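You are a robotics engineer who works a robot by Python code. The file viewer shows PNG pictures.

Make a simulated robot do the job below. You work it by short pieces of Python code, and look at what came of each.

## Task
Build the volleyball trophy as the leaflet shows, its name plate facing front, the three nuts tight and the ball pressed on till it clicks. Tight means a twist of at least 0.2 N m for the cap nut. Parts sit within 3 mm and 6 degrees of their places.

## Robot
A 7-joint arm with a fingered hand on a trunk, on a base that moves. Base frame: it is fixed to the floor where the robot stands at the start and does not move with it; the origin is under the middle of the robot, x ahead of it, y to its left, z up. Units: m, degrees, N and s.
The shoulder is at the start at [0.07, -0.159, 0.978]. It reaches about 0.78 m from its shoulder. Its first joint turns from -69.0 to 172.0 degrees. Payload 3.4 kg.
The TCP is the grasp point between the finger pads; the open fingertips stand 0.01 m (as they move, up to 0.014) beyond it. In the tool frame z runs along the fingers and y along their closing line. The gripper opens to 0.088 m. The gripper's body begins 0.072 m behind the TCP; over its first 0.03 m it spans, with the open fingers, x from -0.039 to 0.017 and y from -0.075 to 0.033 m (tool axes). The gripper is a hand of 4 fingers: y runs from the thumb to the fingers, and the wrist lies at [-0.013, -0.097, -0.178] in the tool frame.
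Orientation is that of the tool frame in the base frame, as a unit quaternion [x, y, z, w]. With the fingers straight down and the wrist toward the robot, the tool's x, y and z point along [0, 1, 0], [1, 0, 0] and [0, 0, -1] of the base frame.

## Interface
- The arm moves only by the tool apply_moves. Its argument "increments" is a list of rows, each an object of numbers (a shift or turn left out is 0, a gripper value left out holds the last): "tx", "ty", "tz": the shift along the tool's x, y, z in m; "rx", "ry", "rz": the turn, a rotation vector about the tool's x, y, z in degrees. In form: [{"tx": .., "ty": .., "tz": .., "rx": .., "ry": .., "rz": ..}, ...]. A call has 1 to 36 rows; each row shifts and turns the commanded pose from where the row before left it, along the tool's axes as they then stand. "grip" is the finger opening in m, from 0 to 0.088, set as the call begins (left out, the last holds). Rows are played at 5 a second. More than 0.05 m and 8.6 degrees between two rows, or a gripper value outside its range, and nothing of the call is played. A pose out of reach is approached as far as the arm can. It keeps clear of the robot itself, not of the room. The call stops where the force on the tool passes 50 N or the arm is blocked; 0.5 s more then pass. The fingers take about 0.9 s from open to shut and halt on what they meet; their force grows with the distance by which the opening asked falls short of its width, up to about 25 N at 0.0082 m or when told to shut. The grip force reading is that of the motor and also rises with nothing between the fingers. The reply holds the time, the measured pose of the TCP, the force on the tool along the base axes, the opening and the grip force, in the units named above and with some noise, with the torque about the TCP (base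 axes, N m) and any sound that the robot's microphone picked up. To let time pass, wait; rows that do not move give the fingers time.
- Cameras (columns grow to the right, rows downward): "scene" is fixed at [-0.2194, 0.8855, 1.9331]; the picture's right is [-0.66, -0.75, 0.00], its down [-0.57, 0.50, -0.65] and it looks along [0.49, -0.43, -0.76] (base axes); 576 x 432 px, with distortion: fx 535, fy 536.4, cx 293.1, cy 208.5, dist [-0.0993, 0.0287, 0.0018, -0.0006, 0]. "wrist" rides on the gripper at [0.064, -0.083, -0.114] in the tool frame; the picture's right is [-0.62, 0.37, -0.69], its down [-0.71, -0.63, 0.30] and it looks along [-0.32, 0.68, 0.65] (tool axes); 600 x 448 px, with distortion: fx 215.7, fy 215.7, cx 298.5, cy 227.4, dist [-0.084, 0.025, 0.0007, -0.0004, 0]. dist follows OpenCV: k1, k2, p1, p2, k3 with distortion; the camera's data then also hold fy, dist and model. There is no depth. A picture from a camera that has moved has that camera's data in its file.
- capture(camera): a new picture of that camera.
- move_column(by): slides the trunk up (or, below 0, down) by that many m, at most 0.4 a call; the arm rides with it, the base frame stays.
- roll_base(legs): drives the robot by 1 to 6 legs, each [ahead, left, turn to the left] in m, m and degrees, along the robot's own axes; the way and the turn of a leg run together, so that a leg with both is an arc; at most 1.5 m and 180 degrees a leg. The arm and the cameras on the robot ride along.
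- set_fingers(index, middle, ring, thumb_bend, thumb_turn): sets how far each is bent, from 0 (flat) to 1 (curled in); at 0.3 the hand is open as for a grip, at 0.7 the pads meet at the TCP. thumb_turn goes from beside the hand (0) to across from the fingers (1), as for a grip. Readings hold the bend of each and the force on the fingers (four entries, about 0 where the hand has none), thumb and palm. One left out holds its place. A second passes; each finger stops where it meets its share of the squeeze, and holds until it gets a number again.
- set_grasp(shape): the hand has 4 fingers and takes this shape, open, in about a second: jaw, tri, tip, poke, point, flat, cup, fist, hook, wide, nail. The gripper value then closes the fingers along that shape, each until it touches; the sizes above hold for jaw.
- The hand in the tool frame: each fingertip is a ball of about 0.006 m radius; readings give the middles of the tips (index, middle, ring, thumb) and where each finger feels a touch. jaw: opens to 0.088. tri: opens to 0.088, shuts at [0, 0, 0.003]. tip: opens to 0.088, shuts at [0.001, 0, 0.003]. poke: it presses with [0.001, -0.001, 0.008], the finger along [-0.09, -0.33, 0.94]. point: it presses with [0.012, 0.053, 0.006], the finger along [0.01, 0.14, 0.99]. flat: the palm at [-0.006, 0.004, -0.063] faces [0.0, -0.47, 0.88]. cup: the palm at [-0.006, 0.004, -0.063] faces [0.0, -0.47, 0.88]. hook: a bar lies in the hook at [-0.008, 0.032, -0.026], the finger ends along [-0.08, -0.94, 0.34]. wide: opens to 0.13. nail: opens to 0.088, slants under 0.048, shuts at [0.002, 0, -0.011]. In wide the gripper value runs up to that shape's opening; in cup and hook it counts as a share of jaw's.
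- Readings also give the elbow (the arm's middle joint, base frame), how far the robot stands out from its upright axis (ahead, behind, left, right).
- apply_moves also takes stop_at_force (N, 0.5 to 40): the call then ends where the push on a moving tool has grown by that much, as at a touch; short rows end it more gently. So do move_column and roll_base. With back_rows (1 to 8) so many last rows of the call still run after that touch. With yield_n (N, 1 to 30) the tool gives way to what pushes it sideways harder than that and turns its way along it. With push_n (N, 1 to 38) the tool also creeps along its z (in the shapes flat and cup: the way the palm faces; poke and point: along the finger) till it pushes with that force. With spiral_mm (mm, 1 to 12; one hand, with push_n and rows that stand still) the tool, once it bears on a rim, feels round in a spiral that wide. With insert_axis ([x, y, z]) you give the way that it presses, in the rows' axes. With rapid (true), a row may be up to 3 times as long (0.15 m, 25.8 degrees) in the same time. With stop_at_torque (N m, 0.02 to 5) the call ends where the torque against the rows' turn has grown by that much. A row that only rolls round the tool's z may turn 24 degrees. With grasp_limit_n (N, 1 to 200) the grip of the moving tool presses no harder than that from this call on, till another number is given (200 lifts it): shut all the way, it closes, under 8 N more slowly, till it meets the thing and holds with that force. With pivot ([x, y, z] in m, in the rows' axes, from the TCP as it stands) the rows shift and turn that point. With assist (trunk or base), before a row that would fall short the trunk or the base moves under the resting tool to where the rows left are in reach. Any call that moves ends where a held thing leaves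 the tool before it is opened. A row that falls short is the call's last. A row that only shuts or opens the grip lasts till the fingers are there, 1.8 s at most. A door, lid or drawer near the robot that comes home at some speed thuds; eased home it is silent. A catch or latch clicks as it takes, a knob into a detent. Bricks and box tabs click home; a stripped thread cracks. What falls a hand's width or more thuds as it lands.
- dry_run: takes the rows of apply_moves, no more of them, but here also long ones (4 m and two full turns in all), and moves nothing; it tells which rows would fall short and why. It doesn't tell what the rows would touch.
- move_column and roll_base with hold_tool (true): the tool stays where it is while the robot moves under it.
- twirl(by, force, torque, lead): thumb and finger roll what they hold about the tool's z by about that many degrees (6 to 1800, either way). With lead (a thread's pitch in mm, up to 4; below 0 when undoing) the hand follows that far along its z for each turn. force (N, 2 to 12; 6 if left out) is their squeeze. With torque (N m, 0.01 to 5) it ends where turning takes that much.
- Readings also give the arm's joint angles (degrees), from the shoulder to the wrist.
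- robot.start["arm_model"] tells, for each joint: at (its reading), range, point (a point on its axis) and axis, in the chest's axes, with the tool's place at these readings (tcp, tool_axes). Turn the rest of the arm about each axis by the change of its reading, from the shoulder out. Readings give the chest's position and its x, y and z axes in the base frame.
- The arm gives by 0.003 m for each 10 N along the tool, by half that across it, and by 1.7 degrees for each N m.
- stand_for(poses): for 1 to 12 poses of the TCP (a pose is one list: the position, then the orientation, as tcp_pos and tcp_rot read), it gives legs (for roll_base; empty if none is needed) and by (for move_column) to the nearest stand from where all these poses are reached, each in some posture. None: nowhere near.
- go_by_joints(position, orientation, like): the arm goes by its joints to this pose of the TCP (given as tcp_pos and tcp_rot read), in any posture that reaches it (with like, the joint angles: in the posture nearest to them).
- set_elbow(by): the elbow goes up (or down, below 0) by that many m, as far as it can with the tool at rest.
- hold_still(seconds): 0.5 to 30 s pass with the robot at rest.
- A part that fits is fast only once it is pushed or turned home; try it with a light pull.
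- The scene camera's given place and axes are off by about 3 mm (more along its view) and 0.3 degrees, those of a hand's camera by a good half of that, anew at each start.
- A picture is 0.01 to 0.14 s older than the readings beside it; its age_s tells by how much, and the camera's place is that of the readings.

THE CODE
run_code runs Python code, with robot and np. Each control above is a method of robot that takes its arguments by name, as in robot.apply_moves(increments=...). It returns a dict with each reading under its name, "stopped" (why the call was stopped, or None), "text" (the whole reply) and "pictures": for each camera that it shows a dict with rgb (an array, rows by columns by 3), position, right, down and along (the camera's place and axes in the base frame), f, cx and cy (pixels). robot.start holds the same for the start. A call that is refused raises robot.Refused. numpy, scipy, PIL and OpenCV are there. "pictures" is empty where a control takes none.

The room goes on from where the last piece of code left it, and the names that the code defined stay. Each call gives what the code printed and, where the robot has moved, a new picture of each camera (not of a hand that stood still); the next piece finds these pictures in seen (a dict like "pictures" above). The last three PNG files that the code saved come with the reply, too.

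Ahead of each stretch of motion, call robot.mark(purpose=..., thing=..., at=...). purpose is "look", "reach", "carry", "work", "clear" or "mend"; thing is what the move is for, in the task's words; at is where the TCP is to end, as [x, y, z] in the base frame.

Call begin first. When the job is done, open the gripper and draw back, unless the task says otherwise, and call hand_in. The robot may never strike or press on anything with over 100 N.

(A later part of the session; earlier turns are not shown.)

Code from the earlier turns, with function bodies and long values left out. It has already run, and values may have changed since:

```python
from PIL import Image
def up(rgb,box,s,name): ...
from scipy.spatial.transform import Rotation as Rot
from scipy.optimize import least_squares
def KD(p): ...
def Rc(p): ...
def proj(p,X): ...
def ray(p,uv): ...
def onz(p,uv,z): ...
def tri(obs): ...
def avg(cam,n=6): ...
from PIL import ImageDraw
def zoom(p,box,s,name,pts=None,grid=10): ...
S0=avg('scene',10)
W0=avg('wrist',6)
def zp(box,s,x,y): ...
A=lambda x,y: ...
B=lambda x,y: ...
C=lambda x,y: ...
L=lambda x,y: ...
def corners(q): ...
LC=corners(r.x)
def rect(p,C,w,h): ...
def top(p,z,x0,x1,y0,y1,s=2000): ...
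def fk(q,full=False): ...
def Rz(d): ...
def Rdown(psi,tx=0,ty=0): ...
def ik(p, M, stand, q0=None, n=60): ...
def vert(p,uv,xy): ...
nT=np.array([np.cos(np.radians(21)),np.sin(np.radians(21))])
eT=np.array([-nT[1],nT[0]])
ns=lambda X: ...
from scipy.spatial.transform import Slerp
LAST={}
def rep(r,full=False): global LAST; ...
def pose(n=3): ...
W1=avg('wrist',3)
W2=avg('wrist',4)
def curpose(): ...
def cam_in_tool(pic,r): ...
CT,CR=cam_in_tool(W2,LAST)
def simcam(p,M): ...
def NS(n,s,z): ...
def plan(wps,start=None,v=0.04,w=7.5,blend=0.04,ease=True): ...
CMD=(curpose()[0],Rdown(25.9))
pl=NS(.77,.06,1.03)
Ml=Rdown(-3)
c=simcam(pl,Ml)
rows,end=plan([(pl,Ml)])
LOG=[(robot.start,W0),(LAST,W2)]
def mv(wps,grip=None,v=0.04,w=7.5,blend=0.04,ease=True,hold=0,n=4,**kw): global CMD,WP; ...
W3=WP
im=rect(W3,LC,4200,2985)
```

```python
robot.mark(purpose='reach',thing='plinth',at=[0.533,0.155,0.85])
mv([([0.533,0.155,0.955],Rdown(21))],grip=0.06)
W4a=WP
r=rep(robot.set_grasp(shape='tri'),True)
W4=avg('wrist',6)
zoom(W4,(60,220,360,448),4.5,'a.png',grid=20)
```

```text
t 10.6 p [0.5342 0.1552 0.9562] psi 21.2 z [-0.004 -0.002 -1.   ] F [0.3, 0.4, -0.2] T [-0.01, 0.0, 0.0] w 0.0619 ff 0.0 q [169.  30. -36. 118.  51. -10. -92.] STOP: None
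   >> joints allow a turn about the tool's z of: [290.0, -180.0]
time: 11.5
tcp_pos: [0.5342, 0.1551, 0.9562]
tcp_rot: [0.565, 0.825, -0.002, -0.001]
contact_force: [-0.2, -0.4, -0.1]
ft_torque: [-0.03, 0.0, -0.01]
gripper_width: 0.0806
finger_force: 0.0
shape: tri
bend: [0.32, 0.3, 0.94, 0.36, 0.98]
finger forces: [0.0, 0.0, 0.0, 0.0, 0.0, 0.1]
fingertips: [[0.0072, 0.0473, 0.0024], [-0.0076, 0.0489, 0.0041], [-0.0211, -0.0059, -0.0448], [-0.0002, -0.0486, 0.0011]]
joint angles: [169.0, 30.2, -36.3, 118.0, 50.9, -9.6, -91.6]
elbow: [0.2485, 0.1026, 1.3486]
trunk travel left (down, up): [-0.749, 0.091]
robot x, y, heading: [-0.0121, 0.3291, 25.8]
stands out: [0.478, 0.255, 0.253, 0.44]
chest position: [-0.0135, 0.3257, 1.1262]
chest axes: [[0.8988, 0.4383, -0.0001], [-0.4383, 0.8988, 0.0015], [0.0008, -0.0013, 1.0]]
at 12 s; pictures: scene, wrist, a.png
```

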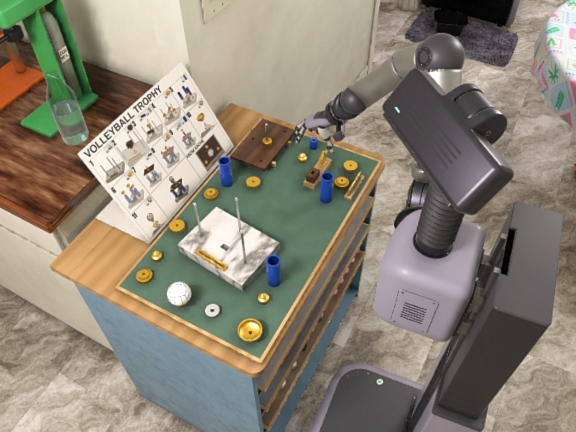

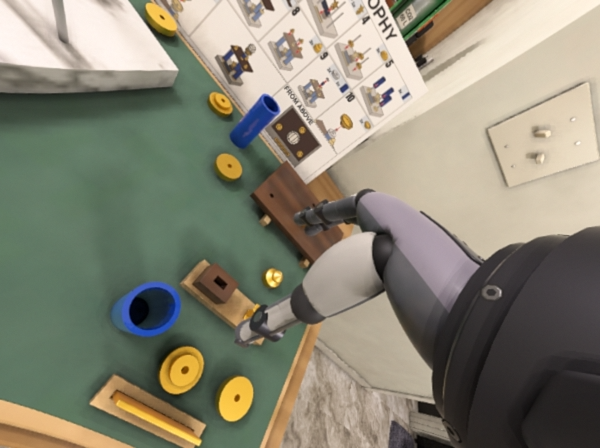

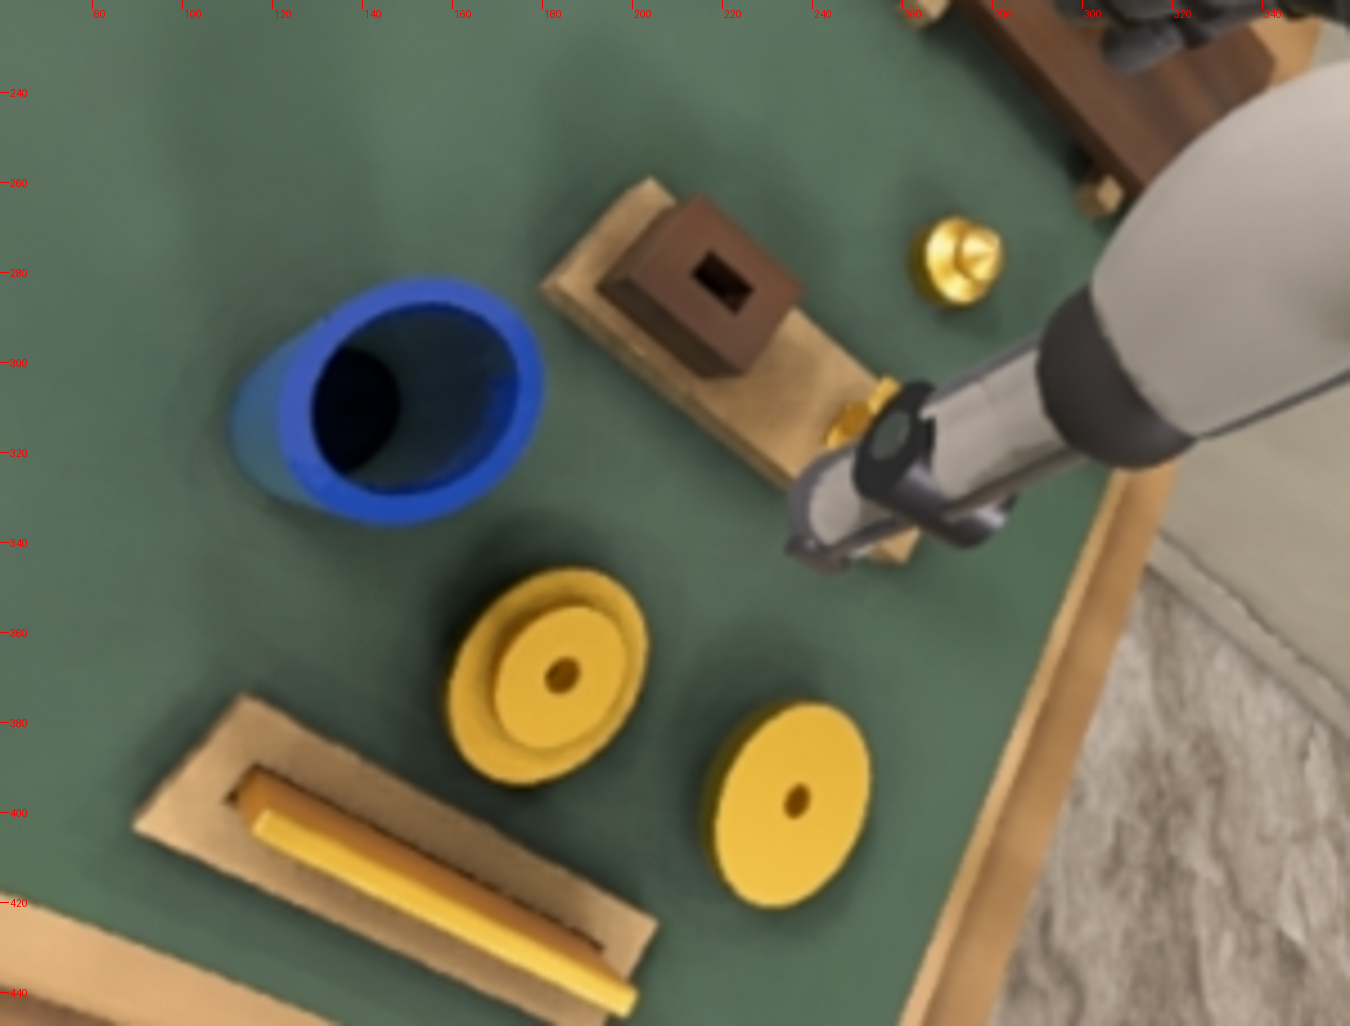

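```python
from scipy.ndimage import map_coordinates,gaussian_filter
def blob(p,uv,rad,dark=True):
    g=p['rgb'].astype(float)[...,0]*.6+p['rgb'].astype(float)[...,1]*.4
    if not dark: g=-g
    c=np.array(uv,float)
    for it in range(4):
        xs=np.arange(-rad,rad+.01,.25);X,Y=np.meshgrid(xs,xs);m=np.hypot(X,Y)
        I=map_coordinates(g,[c[1]+Y,c[0]+X],order=3)
        bg=np.median(I[(m>rad*.85)&(m<=rad)]);mn=I[m<rad*.8].min()
        w=np.clip((bg-I)/(bg-mn)-.25,0,.3)*(m<=rad)
        c=c+[(w*X).sum()/w.sum(),(w*Y).sum()/w.sum()]
    return c
PICS={'S0':S0,'W0':W0,'W1':W1,'W2':W2,'W3':W3,'W4':W4}
P0={'cf1':[.6466,.5371,.836],'cf2':[.6385,.2868,.836],'cf3':[.5,.0365,.837],'cs1':[.684,.402,.836],'cs2':[.571,.686,.836],'cs3':[.475,.096,.836],'h1':[.6766,.2254,.8447],'h2':[.7663,.1841,.845],'h3':[.7251,.0932,.8483],'wh':[.3793,.6151,.832]}
tiles=[];OBS={}
for k,X in P0.items():
    row=[]
    for n,p in PICS.items():
        c=(np.array(X)-p['position'])@Rc(p);uv=proj(p,X);H,Wd=p['rgb'].shape[:2]
        t=Image.new('RGB',(120,120))
        if c[2]>0 and np.hypot(c[0],c[1])/c[2]<2 and 5<uv[0]<Wd-5 and 5<uv[1]<H-5:
            rad=max(3.0,p['f']*.008/c[2]); 
            try: u=blob(p,blob(p,uv,rad+1.5),rad)
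            except Exception as e: u=uv
            if np.isfinite(u).all():
                OBS[k,n]=u
                b=[int(u[0])-10,int(u[1])-10,int(u[0])+10,int(u[1])+10];zoom(p,b,6,'/tmp/t.png',pts=[u],grid=0);t=Image.open('/tmp/t.png').copy();ImageDraw.Draw(t).text((2,2),k+n,fill=(255,0,0))
        row.append(np.array(t))
    tiles.append(np.vstack(row))
Image.fromarray(np.hstack(tiles)).save('a.png')
```

```text
code14:11: RuntimeWarning: divide by zero encountered in divide
  w=np.clip((bg-I)/(bg-mn)-.25,0,.3)*(m<=rad)
code14:11: RuntimeWarning: invalid value encountered in divide
  w=np.clip((bg-I)/(bg-mn)-.25,0,.3)*(m<=rad)
at 12 s; pictures: t.png, a.png
```

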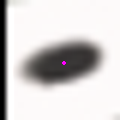

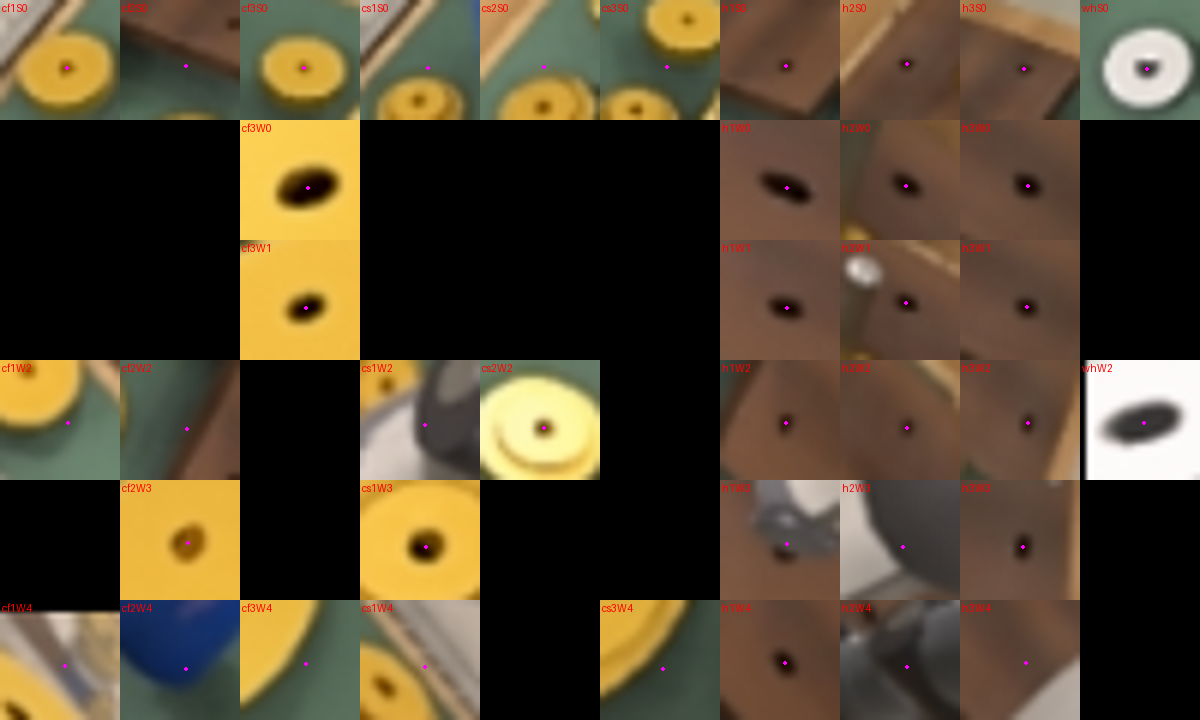

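```python
def findhole(p,uv,rpx,search=5):
    g=p['rgb'].astype(float)[...,0]
    d=gaussian_filter(g,rpx*.6)-gaussian_filter(g,rpx*1.3)
    u,v=int(round(uv[0])),int(round(uv[1]));u0,v0=max(u-search,0),max(v-search,0)
    w=d[v0:v+search+1,u0:u+search+1];j=np.unravel_index(w.argmin(),w.shape)
    return blob(p,[u0+j[1],v0+j[0]],max(2.4,rpx*1.9))
man={('cf2','S0'):A(266,611),('cs1','S0'):B(670,82),('cs2','S0'):B(199,657),('cs3','S0'):A(976,603),
('cf1','W2'):zp((0,170),4,830,398),('cf2','W2'):zp((0,170),4,997,814),('cs1','W2'):zp((0,170),4,982,584),
('cs3','W4'):zp((60,220),4.5,562,676),('cf3','W4'):zp((60,220),4.5,797,801),('cf2','W4'):(228.5,166),('cs1','W4'):(221,102),('cf1','W4'):(162,18),('h3','W4'):None,('h2','W4'):None,('h1','W3'):None,('h2','W3'):None}
for k,u in man.items():
    if u is None: OBS.pop(k,None);continue
    p=PICS[k[1]];c=(np.array(P0[k[0]])-p['position'])@Rc(p)
    OBS[k]=findhole(p,u,max(1.1,p['f']*.0035/c[2]),2);print(k,u,OBS[k])
Z2=lambda x,y:zp((0,170),4,x,y)
OBS.update({('b1','S0'):B(711,187),('b2','S0'):B(441,452),('b4','S0'):B(1152,438),('b3','S0'):B(890,738),
('b1','W2'):Z2(878,608),('b2','W2'):Z2(695,374),('b3','W2'):Z2(105,754),('b4','W2'):Z2(437,1063),('b1','W3'):np.array([54.5,303.]),('b1','W4'):np.array([178.,69.]),
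('m2','S0'):B(28,742),('m2','W2'):Z2(582,82),('m1','S0'):A(1268,455),('m1','W0'):C(390,1366)})
P0.update({'b1':[.6163,.428,.852],'b2':[.5784,.5755,.852],'b3':[.3762,.5268,.852],'b4':[.4146,.378,.852],'m1':[.4663,-.0484,.822],'m2':[.59,.7476,.822]})
def corr(p,c):
    q=dict(p);R_=Rc(p);q['position']=p['position']+R_@c[:3];R2=R_@Rot.from_rotvec(c[3:]).as_matrix();q['right'],q['down'],q['along']=R2.T;return q
def bundle(OBS,P0,verbose=True):
    ks=sorted({k for k,n in OBS});ns_=sorted({n for k,n in OBS})
    def res(x,ret=False):
        cw,cs=x[:6],x[6:12];X=x[12:12+3*len(ks)].reshape(-1,3);pp=x[12+3*len(ks):].reshape(-1,6)
        cams={n:(corr(PICS[n],cs) if n[0]=='S' else corr(corr(PICS[n],cw),pp[i])) for i,n in enumerate(ns_)}
        e=np.array([proj(cams[n],X[ks.index(k)])-u for (k,n),u in OBS.items()])
        if ret: return e,dict(zip(ks,X)),cw,cs,pp
        sg=np.array([.5 if k[0] in 'bm' else .2 for k,n in OBS])
        return np.r_[(e/sg[:,None]).ravel(),cw[:3]/.002,cw[3:]/.003,cs[:3]/.004,cs[3:]/.005,(pp[:,:3]/.0003).ravel(),(pp[:,3:]/.0005).ravel()]
    r=least_squares(res,np.r_[np.zeros(12),np.ravel([P0[k] for k in ks]),np.zeros(6*len(ns_))],loss='soft_l1',f_scale=2,x_scale=.001)
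    e,X,cw,cs,pp=res(r.x,True)
    sd=np.sqrt(np.diag(np.linalg.inv(r.jac.T@r.jac)))
    if verbose:
        print('rms',np.sqrt((e**2).mean()),[(k,x.round(1)) for k,x in zip(OBS,e) if np.abs(x).max()>.5]);print('cw',cw,sd[:6],'\ncs',cs,sd[6:12]);print(pp)
        for k in ks: print(k,X[k])
    return X,cw,cs
XB,CW,CS=bundle(OBS,P0)
```

```text
('cf2', 'S0') [252.75  180.875] [252.7863 180.9943]
('cs1', 'S0') [210.2143 191.2143] [210.2704 191.2622]
('cs2', 'S0') [142.9286 273.3571] [143.029  273.4243]
('cs3', 'S0') [341.5   179.875] [341.5329 179.867 ]
('cf1', 'W2') [207. 269.] [207.1624 269.104 ]
('cf2', 'W2') [248.75 373.  ] [248.9864 373.087 ]
('cs1', 'W2') [245.  315.5] [246.0113 317.8548]
('cs3', 'W4') [184.3889 369.7222] [184.5288 369.6944]
('cf3', 'W4') [236.6111 397.5   ] [236.6746 397.6123]
('cf2', 'W4') (228.5, 166) [229.2182 165.4178]
('cs1', 'W4') (221, 102) [222.7073 100.0196]
('cf1', 'W4') (162, 18) [161.6969  16.8774]
rms 0.3396535548295173 [(('cs1', 'W2'), array([-0.8, -1.5])), (('b1', 'W2'), array([0.5, 0.8])), (('b1', 'W3'), array([-1.8, -0.4])), (('b1', 'W4'), array([1.1, 1.4]))]
cw [ 0.0002  0.0029 -0.0018 -0.0001  0.0036 -0.0008] [0.0015 0.0012 0.0016 0.0013 0.0016 0.0009] 
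cs [ 0.0003  0.0016  0.0012 -0.0042 -0.0001  0.0018] [0.0029 0.0031 0.0023 0.0021 0.002  0.0018]
[[-0.     -0.     -0.      0.      0.      0.    ]
 [-0.0004 -0.0001 -0.0003  0.0001 -0.0005 -0.    ]
 [ 0.0004 -0.0001  0.0002  0.0001  0.0006  0.0001]
 [ 0.0001 -0.0001  0.      0.      0.0001  0.    ]
 [-0.      0.     -0.0001 -0.0001 -0.0001  0.    ]
 [-0.      0.0002  0.0001 -0.0002  0.     -0.0001]]
b1 [0.6153 0.4286 0.844 ]
b2 [0.5781 0.5782 0.8438]
b3 [0.3756 0.5289 0.8425]
b4 [0.4117 0.3809 0.8454]
cf1 [0.6444 0.5404 0.8273]
cf2 [0.6343 0.2902 0.8278]
cf3 [0.4984 0.0372 0.8274]
cs1 [0.6818 0.4029 0.8286]
cs2 [0.5693 0.6877 0.8287]
cs3 [0.4712 0.0992 0.8289]
h1 [0.676  0.2277 0.8372]
h2 [0.7662 0.1854 0.8375]
h3 [0.7267 0.0934 0.8381]
m1 [ 0.4646 -0.0491  0.8106]
m2 [0.5906 0.7498 0.8119]
wh [0.3794 0.6166 0.8203]
at 12 s; pictures: none, as the robot has not moved
```

```python
def cam(p): return corr(p,CS if p['f']>400 else CW)
def circ(c,r,a0=0,a1=360,n=48,R=None):
    a=np.radians(np.linspace(a0,a1,n,endpoint=(a1-a0<360)));v=r*np.c_[np.cos(a),np.sin(a),0*a];t=np.c_[-np.sin(a),np.cos(a),0*a]
    if R is not None: v=v@R.T;t=t@R.T
    return np.c_[np.array(c)+v,t]
def seg(a,b,n=10,m=.15):
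    a=np.array(a,float);b=np.array(b,float);t=np.linspace(m,1-m,n)[:,None];d=(b-a)/np.linalg.norm(b-a)
    return np.c_[a+t*(b-a),np.tile(d,(n,1))]
def rectc(c,yaw,l,w,R=None):
    M=Rz(yaw) if R is None else R
    return [np.array(c)+M@[sx*l/2,sy*w/2,0] for sx,sy in [(1,1),(-1,1),(-1,-1),(1,-1)]]
def rectE(c,yaw,l,w,n=10,m=.15,sides=(0,1,2,3),R=None):
    C_=rectc(c,yaw,l,w,R);return np.vstack([seg(C_[i],C_[(i+1)%4],n,m) for i in sides])
def sil(p,c,r,z0,z1,n=8):
    d=np.array(c[:2])-p['position'][:2];D=np.linalg.norm(d);a=np.arctan2(-d[1],-d[0]);b=np.arccos(min(r/D,1))
    return np.vstack([seg([c[0]+r*np.cos(a+s*b),c[1]+r*np.sin(a+s*b),z0],[c[0]+r*np.cos(a+s*b),c[1]+r*np.sin(a+s*b),z1],n,0) for s in(1,-1)])
def facing(p,c): d=p['position'][:2]-np.array(c[:2]);return np.degrees(np.arctan2(d[1],d[0]))
def edges(p,E,R,thr):
    uv=np.atleast_2d(proj(p,E[:,:3]));t=np.atleast_2d(proj(p,E[:,:3]+1e-4*E[:,3:]))-uv;t/=np.linalg.norm(t,axis=1)[:,None];nn=np.c_[-t[:,1],t[:,0]]
    s=np.arange(-R-.5,R+.51,.125);P=uv[:,None]+s[None,:,None]*nn[:,None]
    if '_c' not in p:
        from scipy.ndimage import spline_filter
        p['_c']=[spline_filter(p['rgb'][...,k].astype(float)) for k in range(3)]
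    I=np.stack([map_coordinates(p['_c'][k],[P[...,1],P[...,0]],order=3,prefilter=False,mode='nearest') for k in range(3)],-1)
    G=np.linalg.norm(I[:,8:]-I[:,:-8],axis=2);ss=s[4:-4]
    pk=np.zeros_like(G,bool);pk[:,1:-1]=(G[:,1:-1]>=G[:,2:])&(G[:,1:-1]>G[:,:-2])
    sc=G*pk*np.exp(-.5*(ss/(R*.8))**2);j=sc.argmax(1);i=np.arange(len(j));j=np.clip(j,1,G.shape[1]-2)
    den=G[i,j-1]-2*G[i,j]+G[i,j+1];off=ss[j]+.125*.5*(G[i,j-1]-G[i,j+1])/np.where(den==0,-1,den)
    H,W_=p['rgb'].shape[:2];ok=(sc.max(1)>0)&(G[i,j]>thr)&(uv[:,0]>2)&(uv[:,0]<W_-3)&(uv[:,1]>2)&(uv[:,1]<H-3)
    return uv+off[:,None]*nn,nn,ok
def efit(model,x0,pics,sig=None,Rs=(3,2,1.3,1.0),thr=8,show='a.png',scale=None,pad=12,verbose=True):
    # model(x,cam,i)->Nx6 ; sig: prior sigma for each param
    cams=[cam(p) if not p.get('done') else p for p in pics];x0=np.array(x0,float);x=x0.copy();sig=np.array(sig if sig is not None else np.ones(len(x)),float)
    for R in Rs:
        ob=[edges(c,model(x,c,i),R,thr) for i,c in enumerate(cams)]
        def res(y):
            x=x0+y*sig
            return np.r_[np.concatenate([(((proj(c,model(x,c,i)[:,:3])-o[0])*o[1]).sum(1))[o[2]]/.3 for i,(c,o) in enumerate(zip(cams,ob))]),y*2]
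        r=least_squares(res,(x-x0)/sig,loss='cauchy',f_scale=max(1.,R*.8),diff_step=None);x=x0+r.x*sig
    e=r.fun[:-len(x)]*.3
    try: sd=np.sqrt(np.diag(np.linalg.inv(r.jac.T@r.jac)))*sig*2
    except: sd=sig*0
    if verbose: print('fit',x,'\n  sd',sd,'n',len(e),'med',round(float(np.median(np.abs(e))),2))
    if show:
        ims=[]
        for i,c in enumerate(cams):
            uv=proj(c,model(x,c,i)[:,:3]);lo=uv.min(0)-pad;hi=uv.max(0)+pad;m=(lo+hi)/2;h=(hi-lo).max()/2
            size=700 if len(cams)<3 else 480
            b=[m[0]-h,m[1]-h,0,0];b=[int(b[0]),int(b[1])];b+= [b[0]+int(2*h),b[1]+int(2*h)]
            s=size/int(2*h);im=Image.fromarray(c['rgb']).crop(b).resize((size,size),Image.BICUBIC);d=ImageDraw.Draw(im)
            for (u,v),ok in zip(uv,ob[i][2]):
                X=(u-b[0]+.5)*s;Y=(v-b[1]+.5)*s;d.ellipse([X-1.3,Y-1.3,X+1.3,Y+1.3],fill=(255,0,255) if ok else (0,255,255))
            d.text((3,3),str(b)+' x%.2f'%s,fill=(255,0,0));ims.append(np.array(im))
        Image.fromarray(np.hstack(ims)).save(show)
    return x
Z4=lambda x,y:zp((60,220),4.5,x,y)
print(tri([(cam(W4),Z4(722,283)),(cam(S0),A(744,540))]))
pc=[onz(cam(W4),Z4(*u),.851) for u in [(700,194),(622,277),(742,371),(805,290)]];print(np.array(pc))
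def mPl(x,c,i): return np.vstack([rectE(x[:3],x[3],x[4],x[5]),rectE(x[:3],x[3],x[6],x[7],5,.25)])
xPl=efit(mPl,[*np.mean(pc,0),111,.036,.026,.014,.007],[W4,W1,S0],[.01,.01,.01,10,.01,.01,.003,.003])
def mBase(x,c,i):
    M=Rz(x[3]);o=x[:3]
    return np.vstack([rectE(o,x[3],x[4],x[5],20,.05),rectE(o+M@[0,x[6],0],x[3],x[7],x[8],4,.25)])
xB=efit(mBase,[.4952,.479,.8437,14,.208,.153,.014,.018,.012],[W2,S0],[.01,.01,.003,10,.01,.01,.01,.003,.003],show='b.png')
```

```text
(array([0.5323, 0.1554, 0.8516]), [array([ 0., -0.]), array([0., 0.])])
[[0.5379 0.176  0.851 ]
 [0.5131 0.168  0.851 ]
 [0.5268 0.1355 0.851 ]
 [0.5504 0.143  0.851 ]]
fit [  0.5322   0.1556   0.8521 110.8814   0.0359   0.0255   0.0144   0.0074] 
  sd [0.0002 0.0001 0.0004 0.787  0.0003 0.0003 0.0006 0.0005] n 150 med 0.11
fit [ 0.4951  0.4797  0.8441 13.7175  0.2093  0.153   0.0135  0.0204  0.014 ] 
  sd [0.0002 0.0002 0.0005 0.1112 0.0004 0.0004 0.0005 0.0008 0.001 ] n 189 med 0.08
at 12 s; pictures: a.png, b.png
```

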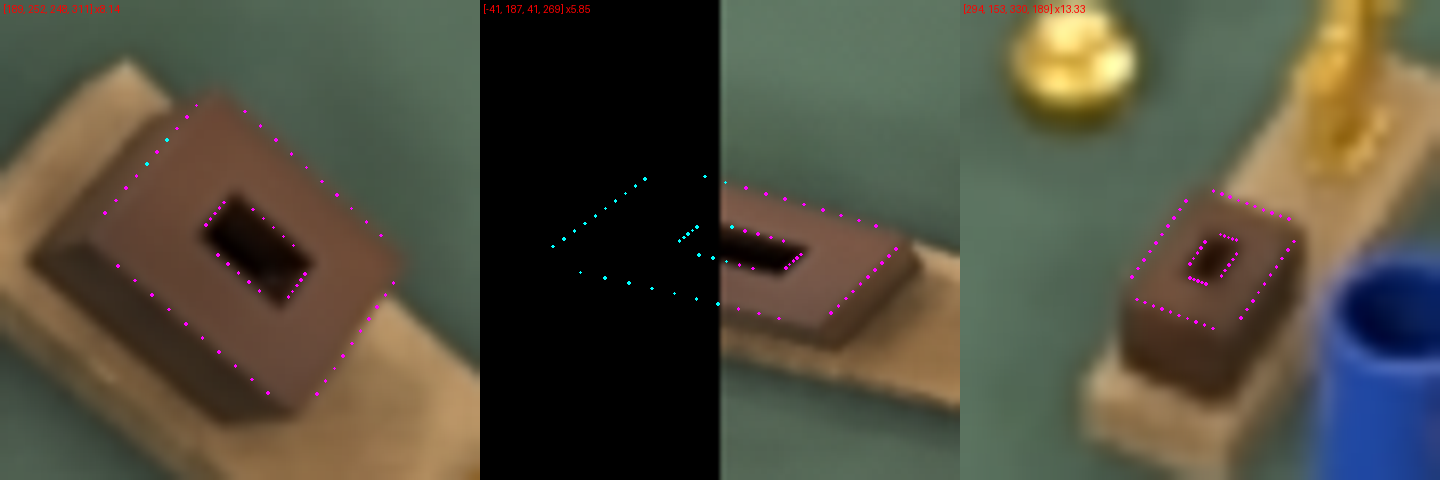

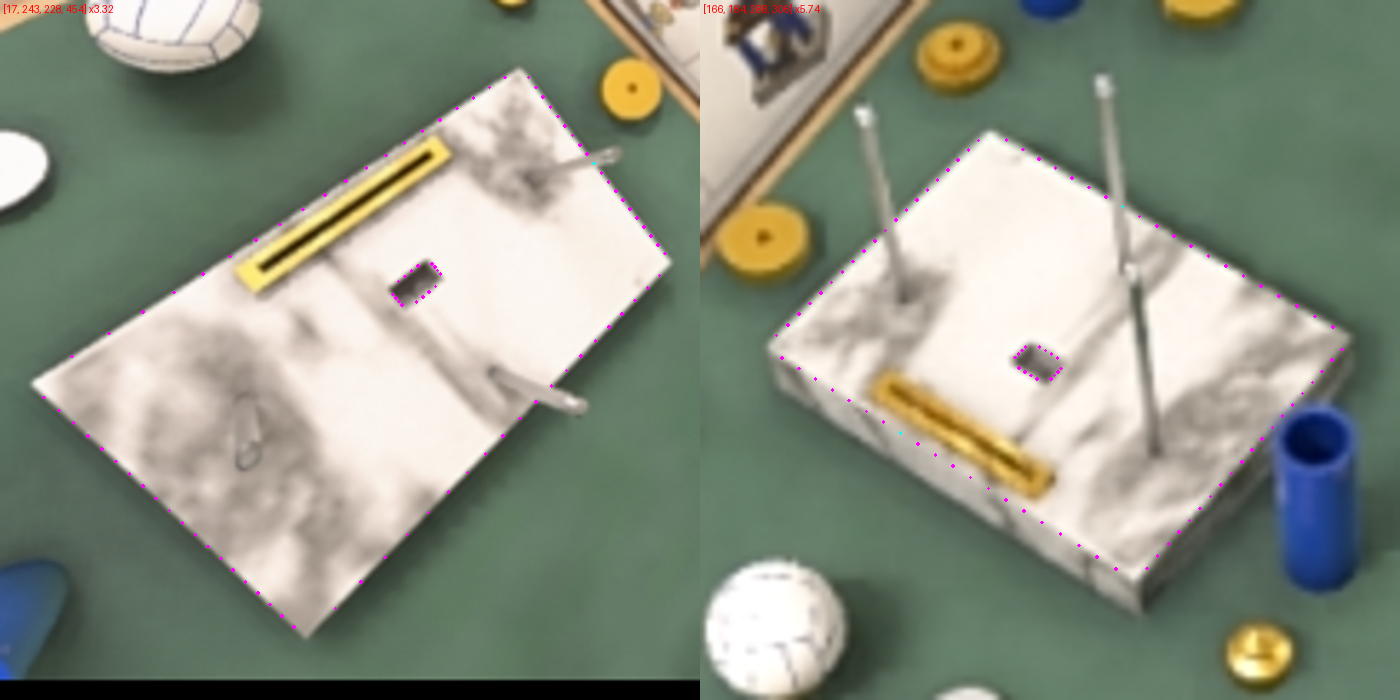

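```python
print(onz(cam(W2),Z2(665,740),.844),onz(cam(W2),Z2(708,508),.844),onz(cam(W2),Z2(364,778),.844))
mv([([0.5322,0.1556,0.843],Rdown(20.9))],grip=0.046,v=.025)
W5=WP;print(LAST['fingertips'],LAST['bend'])
zoom(W5,(200,170,380,350),6,'a.png',pts=proj(cam(W5),curpose()[0]+np.array(LAST['fingertips'])@curpose()[1].T))
xPl=efit(mPl,xPl,[W5,W4,S0],[.01,.01,.01,10,.01,.01,.003,.003],show='b.png')
```

```text
[0.507  0.4327 0.844 ] [0.5601 0.5162 0.844 ] [0.4207 0.4816 0.844 ]
t 14.2 p [0.5308 0.1557 0.8441] psi 20.9 z [-0.001  0.006 -1.   ] F [0.4, 0.0, 0.1] T [-0.01, 0.0, 0.01] w 0.0452 ff 0.0 q [167.  61. -31. 115.  38.  11. -99.] STOP: None
   >> joints allow a turn about the tool's z of: [340.0, -180.0]
[[0.0072, 0.0293, 0.002], [-0.0071, 0.0287, 0.003], [-0.0209, -0.0065, -0.0454], [-0.0002, -0.0287, 0.0035]] [0.49, 0.5, 0.95, 0.5, 1.0]
fit [  0.5325   0.1555   0.8516 110.9661   0.0362   0.0256   0.0141   0.0074] 
  sd [0.0004 0.0002 0.0007 0.8074 0.0003 0.0003 0.0005 0.0004] n 127 med 0.09
at 14 s; pictures: scene, wrist, a.png, b.png
```

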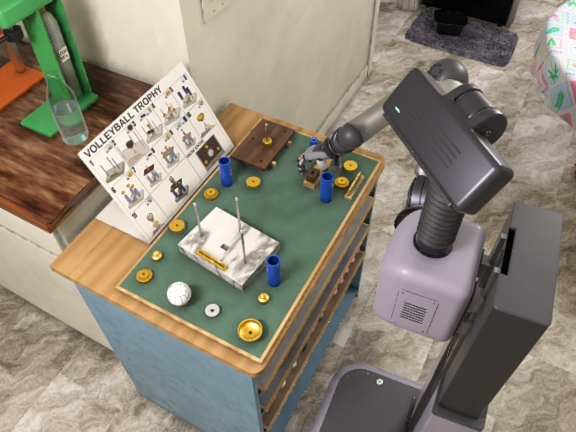

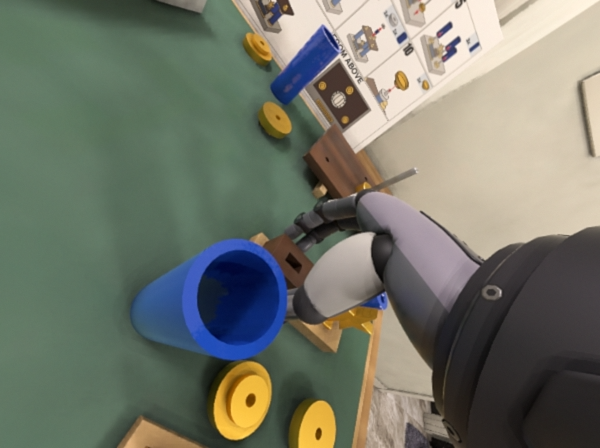

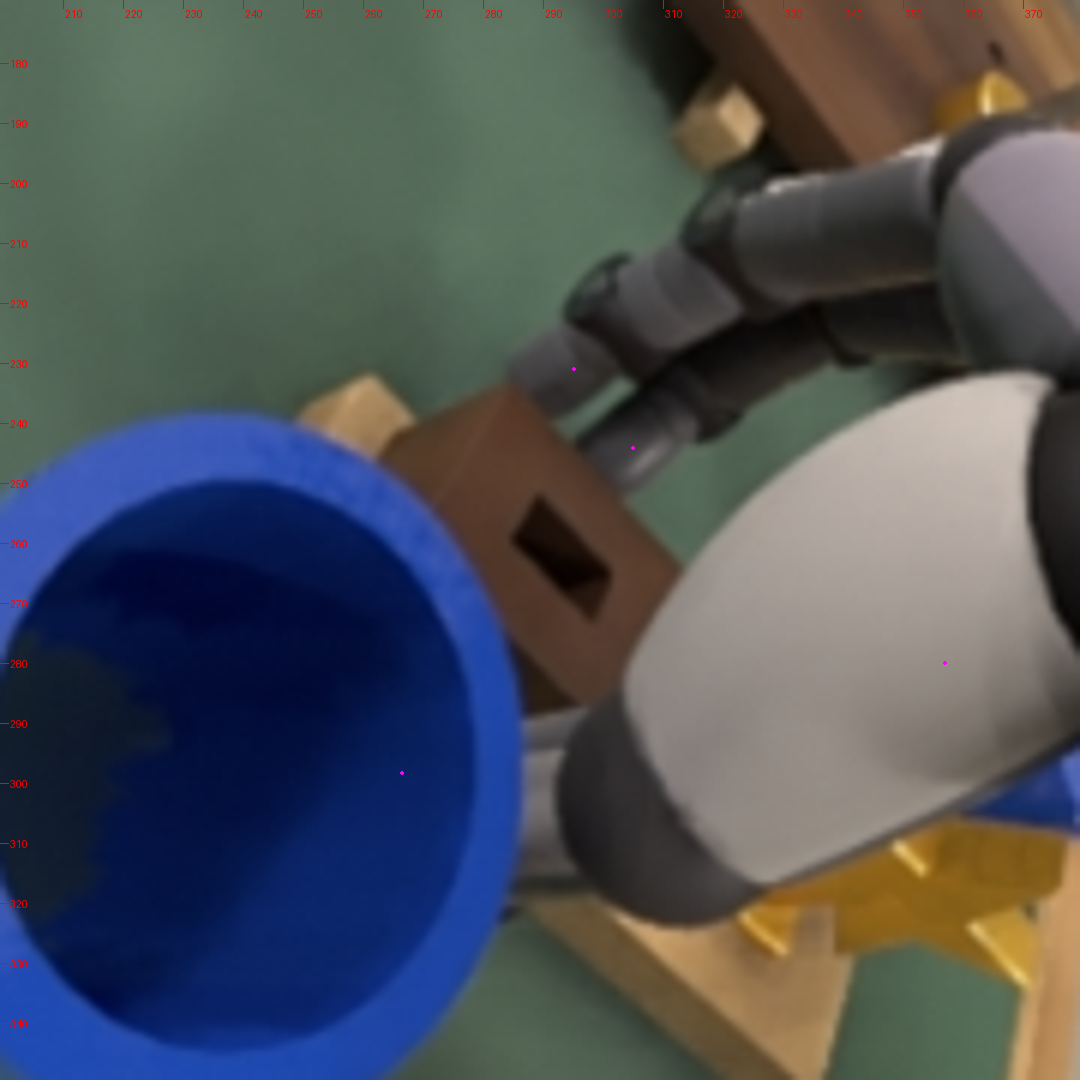

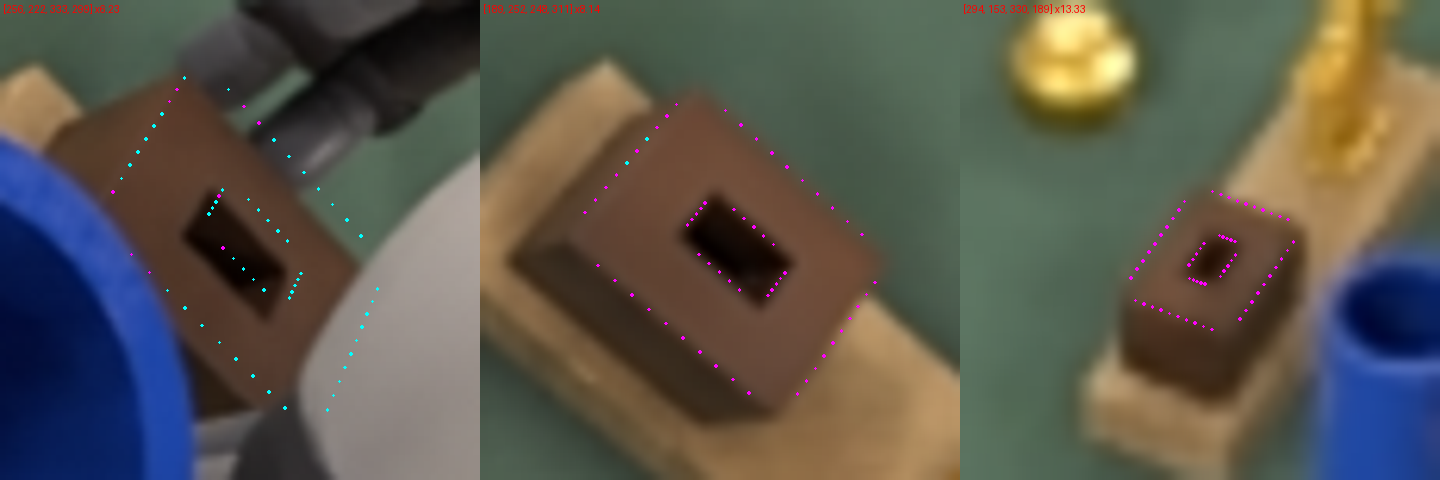

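```python
print(W5['age_s'],seen['wrist']['age_s'],W5['position'],seen['wrist']['position'],np.abs(W5['rgb'].astype(float)-seen['wrist']['rgb']).mean())
for r_,p_ in LOG: print(cam_in_tool(p_,r_)[0], Rot.from_matrix(CR.T@cam_in_tool(p_,r_)[1]).as_rotvec())
PICS['W5']=W5;PICS['W4a']=W4a
for k,u in {'cs3':(250,400),'cf3':(317.5,433.5),'cf2':(277.5,117.5),'cs1':(260,44.5),'h1':(327,158)}.items():
    c=(XB[k]-W5['position'])@Rc(W5);OBS[k,'W5']=findhole(W5,u,max(1.1,215*.0035/c[2]),2);print(k,OBS[k,'W5'],proj(cam(W5),XB[k]))
OBS['pl','W5']=zp((200,170),6,561,557);OBS['pl','W4']=proj(cam(W4),xPl[:3]);OBS['pl','S0']=proj(cam(S0),xPl[:3]);P0['pl']=xPl[:3]
for k in [('cs1','W2'),('b1','W3'),('b1','W4')]: OBS.pop(k,None)
XB,CW,CS=bundle(OBS,P0)
```

```text
0.035 0.035 [0.4302 0.1866 0.9568] [0.4302 0.1866 0.9568] 4.782235863095238
[ 0.0654 -0.0836 -0.1144] [-0.0016 -0.0019  0.0007]
[ 0.0651 -0.0831 -0.1133] [0. 0. 0.]
[ 0.0637 -0.0833 -0.1137] [-0.0008 -0.0009  0.0008]
[ 0.0648 -0.0845 -0.1142] [ 0.002  -0.0032  0.0012]
[ 0.0654 -0.0828 -0.1124] [-0.0014 -0.0017  0.0007]
cs3 [250.1732 399.7696] [254.0842 398.4347]
cf3 [318.0796 433.3965] [320.6943 432.1255]
cf2 [277.5195 117.1547] [279.5123 116.373 ]
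cs1 [257.2686  46.9309] [263.9253  41.693 ]
h1 [326.8912 159.0438] [328.5732 158.7995]
rms 0.37780660263808824 [(('cs1', 'S0'), array([-0. ,  0.9])), (('cs1', 'W4'), array([-0.9,  2.4])), (('cs1', 'W5'), array([ 2.7, -0.3]))]
cw [ 0.0003  0.0031 -0.0012 -0.0003  0.0018 -0.0009] [0.0015 0.0012 0.0015 0.0012 0.0013 0.0009] 
cs [ 0.0002  0.0024 -0.0012 -0.0045  0.0003 -0.0003] [0.0028 0.0031 0.0023 0.0021 0.0019 0.0016]
[[-0.      0.     -0.     -0.      0.     -0.    ]
 [-0.0005  0.0001 -0.0003 -0.     -0.0006 -0.0002]
 [ 0.0005  0.      0.0003  0.      0.0007  0.    ]
 [ 0.     -0.      0.      0.0001  0.      0.    ]
 [-0.0002 -0.0001 -0.     -0.     -0.0001  0.0002]
 [-0.0005  0.0005  0.0001 -0.0004 -0.0003 -0.0007]
 [ 0.0015 -0.0003 -0.0001  0.0004  0.0004  0.0005]]
b1 [0.6161 0.4295 0.8397]
b2 [0.5787 0.5783 0.8399]
b3 [0.375  0.5287 0.8397]
b4 [0.4113 0.3802 0.843 ]
cf1 [0.6441 0.5407 0.8256]
cf2 [0.6343 0.29   0.8263]
cf3 [0.498  0.037  0.8267]
cs1 [0.6834 0.4033 0.8208]
cs2 [0.5696 0.6885 0.8249]
cs3 [0.4709 0.0985 0.8272]
h1 [0.6757 0.2278 0.8362]
h2 [0.7661 0.1855 0.8362]
h3 [0.7267 0.0934 0.8369]
m1 [ 0.4642 -0.0494  0.8099]
m2 [0.591  0.7509 0.8081]
pl [0.5326 0.1548 0.8494]
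wh [0.3787 0.6169 0.8173]
at 14 s; pictures: none, as the robot has not moved
```

```python
print(W4a['position'],W4['position'],W4a['along'],W4['along'])
def grip(g,n=4,**kw):
    global WP
    r=rep(robot.apply_moves(increments=[{'tx':0.0}],grip=g,**kw));WP=avg('wrist',n)
    LOG.append(({k:v for k,v in r.items() if k!='pictures'},{k:v for k,v in WP.items() if k!='rgb'}))
    print('  tips',r['fingertips'],r['finger forces']);return r
r=grip(0.0,grasp_limit_n=14);W6=WP
print(r['text']);print(W5['position'],W6['position'],W5['along'],W6['along'])
zoom(W6,(200,170,380,350),6,'a.png',pts=proj(cam(W6),curpose()[0]+np.array(LAST['fingertips'])@curpose()[1].T))
```

```text
[0.4324 0.1853 1.0707] [0.4325 0.1853 1.0708] [ 0.7522 -0.0534 -0.6568] [ 0.7523 -0.0537 -0.6567]
t 16.2 p [0.5322 0.1564 0.8433] psi 20.8 z [-0.001  0.006 -1.   ] F [2.4, 0.6, -1.2] T [0.04, -0.02, 0.01] w 0.0212 ff 14.0 q [167.  61. -30. 114.  38.  11. -99.] STOP: None
   >> mean force: [0.77, 0.28, 0.27]
   >> touch: [[0.0084, 0.0135, 0.0031], [-0.0073, 0.0127, 0.0031], -, [0.0014, -0.0135, 0.002]]
   >> joints allow a turn about the tool's z of: [340.0, -180.0]
  tips [[0.0081, 0.0157, 0.0031], [-0.0077, 0.0168, 0.0036], [-0.0207, -0.0057, -0.0522], [0.0001, -0.0174, 0.0015]] [6.9, 6.6, 0.1, 0.0, 12.0, 0.0]
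time: 16.2
tcp_pos: [0.5322, 0.1564, 0.8433]
tcp_rot: [0.568, 0.823, 0.002, -0.002]
contact_force: [2.4, 0.6, -1.2]
mean force: [0.77, 0.28, 0.27]
ft_torque: [0.04, -0.02, 0.01]
gripper_width: 0.0212
finger_force: 14.0
shape: tri
bend: [0.61, 0.61, 0.99, 0.6, 1.0]
finger forces: [6.9, 6.6, 0.1, 0.0, 12.0, 0.0]
fingertips: [[0.0081, 0.0157, 0.0031], [-0.0077, 0.0168, 0.0036], [-0.0207, -0.0057, -0.0522], [0.0001, -0.0174, 0.0015]]
touch: [[0.0084, 0.0135, 0.0031], [-0.0073, 0.0127, 0.0031], -, [0.0014, -0.0135, 0.002]]
joint angles: [167.3, 61.3, -30.5, 114.5, 38.2, 11.4, -99.1]
elbow: [0.2755, 0.0115, 1.2395]
joints allow a turn about the tool's z of: [340.0, -180.0]
trunk travel left (down, up): [-0.749, 0.091]
robot x, y, heading: [-0.0121, 0.3291, 25.8]
stands out: [0.463, 0.255, 0.253, 0.481]
chest position: [-0.0131, 0.3255, 1.1262]
chest axes: [[0.8988, 0.4384, -0.0004], [-0.4384, 0.8988, 0.0018], [0.0012, -0.0015, 1.0]]
[0.4302 0.1866 0.9568] [0.4308 0.1861 0.9575] [ 0.7536 -0.0554 -0.6551] [ 0.7553 -0.0556 -0.653 ]
at 16 s; pictures: scene, wrist, a.png
```

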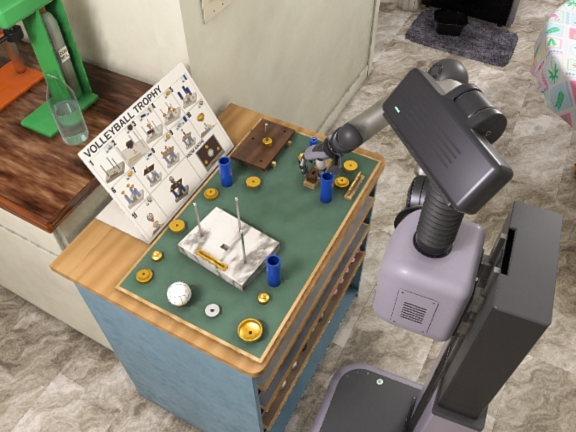

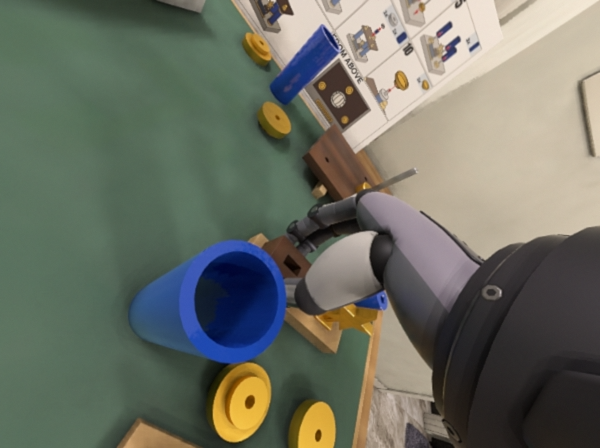

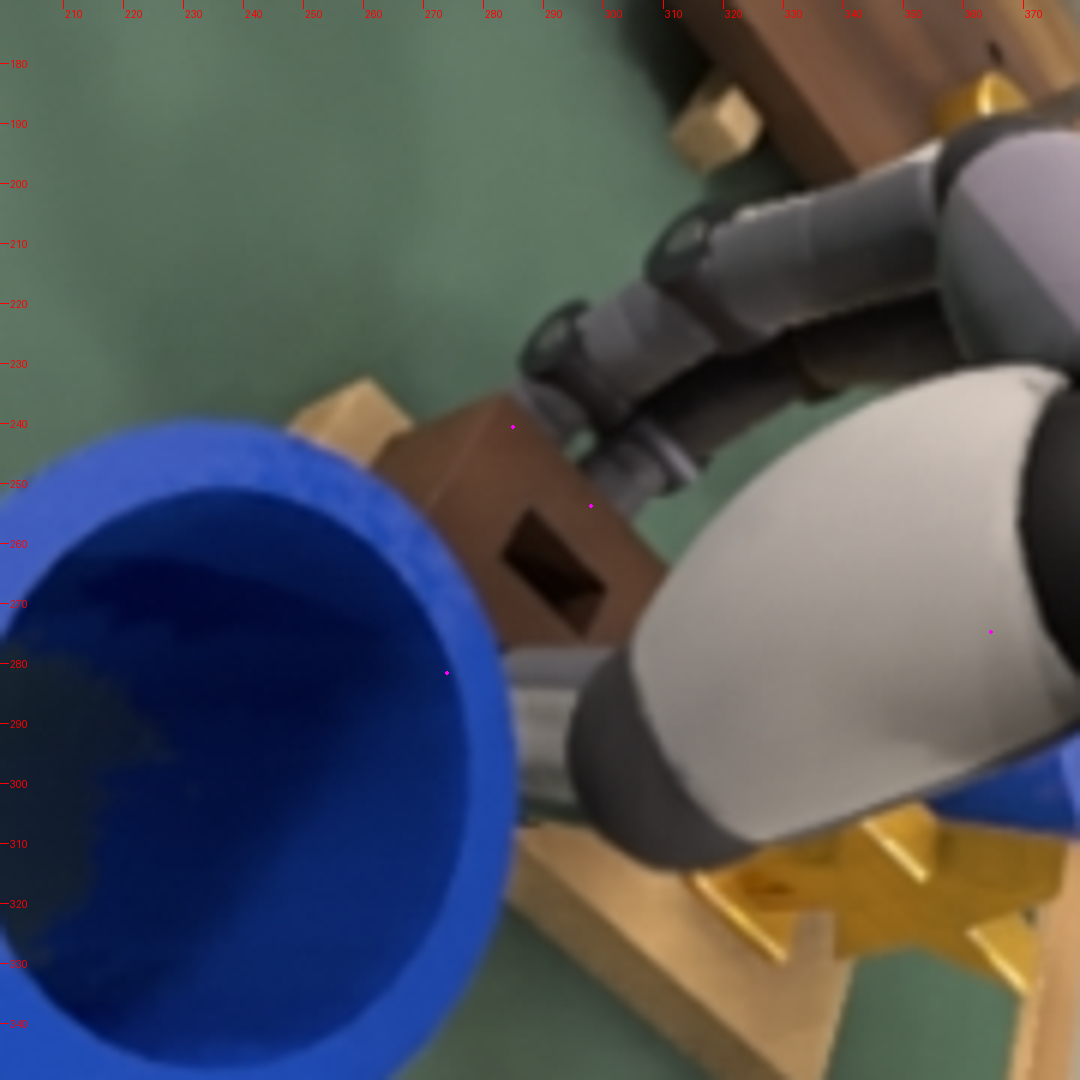

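```python
PSI=xB[3]-90
sock=xB[:3]+Rz(xB[3])@[0,xB[6],0];print(sock,PSI)
wps=[([0.5322,0.1556,0.93],Rdown(20.9)),([0.525,0.22,1.01],Rdown(0)),([0.50,0.40,1.04],Rdown(-55)),([sock[0],sock[1],1.03],Rdown(PSI))]
rows,end=plan(wps,v=.035);print(len(rows));d=robot.dry_run(increments=rows);print(d['text'])
rows2,_=plan(wps+[([sock[0],sock[1],.86],None)],v=.035);print(robot.dry_run(increments=rows2)['text'])
if 'every row' in d['text']:
    robot.mark(purpose='carry',thing='plinth',at=[float(sock[0]),float(sock[1]),0.86])
    mv(wps,v=.035);W7=WP;print(LAST['fingertips'],LAST['finger forces'])
    zoom(W7,(100,170,380,400),4.5,'a.png',grid=20)
```

```text
[0.4918 0.4928 0.8441] -76.28250671969566
18
every row is in reach
fingertips at the last pose, as now bent (base frame): [[0.503, 0.48, 1.028], [0.489, 0.476, 1.028], [0.47, 0.494, 1.083], [0.488, 0.51, 1.029]]
every row is in reach
fingertips at the last pose, as now bent (base frame): [[0.503, 0.48, 0.857], [0.489, 0.477, 0.857], [0.47, 0.495, 0.912], [0.488, 0.51, 0.858]]
t 22.2 p [0.4929 0.4949 1.0303] psi -75.9 z [-0.004 -0.002 -1.   ] F [0.1, 0.6, 0.1] T [-0.02, 0.0, 0.0] w 0.0199 ff 14.0 q [135. -13.  19.  68. -34. -91. 133.] STOP: None
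   >> touch: [[0.0069, 0.0128, 0.0043], [-0.0069, 0.0129, 0.0036], -, [0.002, -0.0132, 0.0017]]
   >> joints allow a turn about the tool's z of: [40.0, -260.0]
[[0.0066, 0.0166, 0.0046], [-0.0077, 0.0168, 0.0036], [-0.0212, -0.0029, -0.0565], [0.0009, -0.0173, 0.002]] [6.1, 6.6, 0.0, 0.1, 12.6, 0.0]
at 22 s; pictures: scene, wrist, a.png
```

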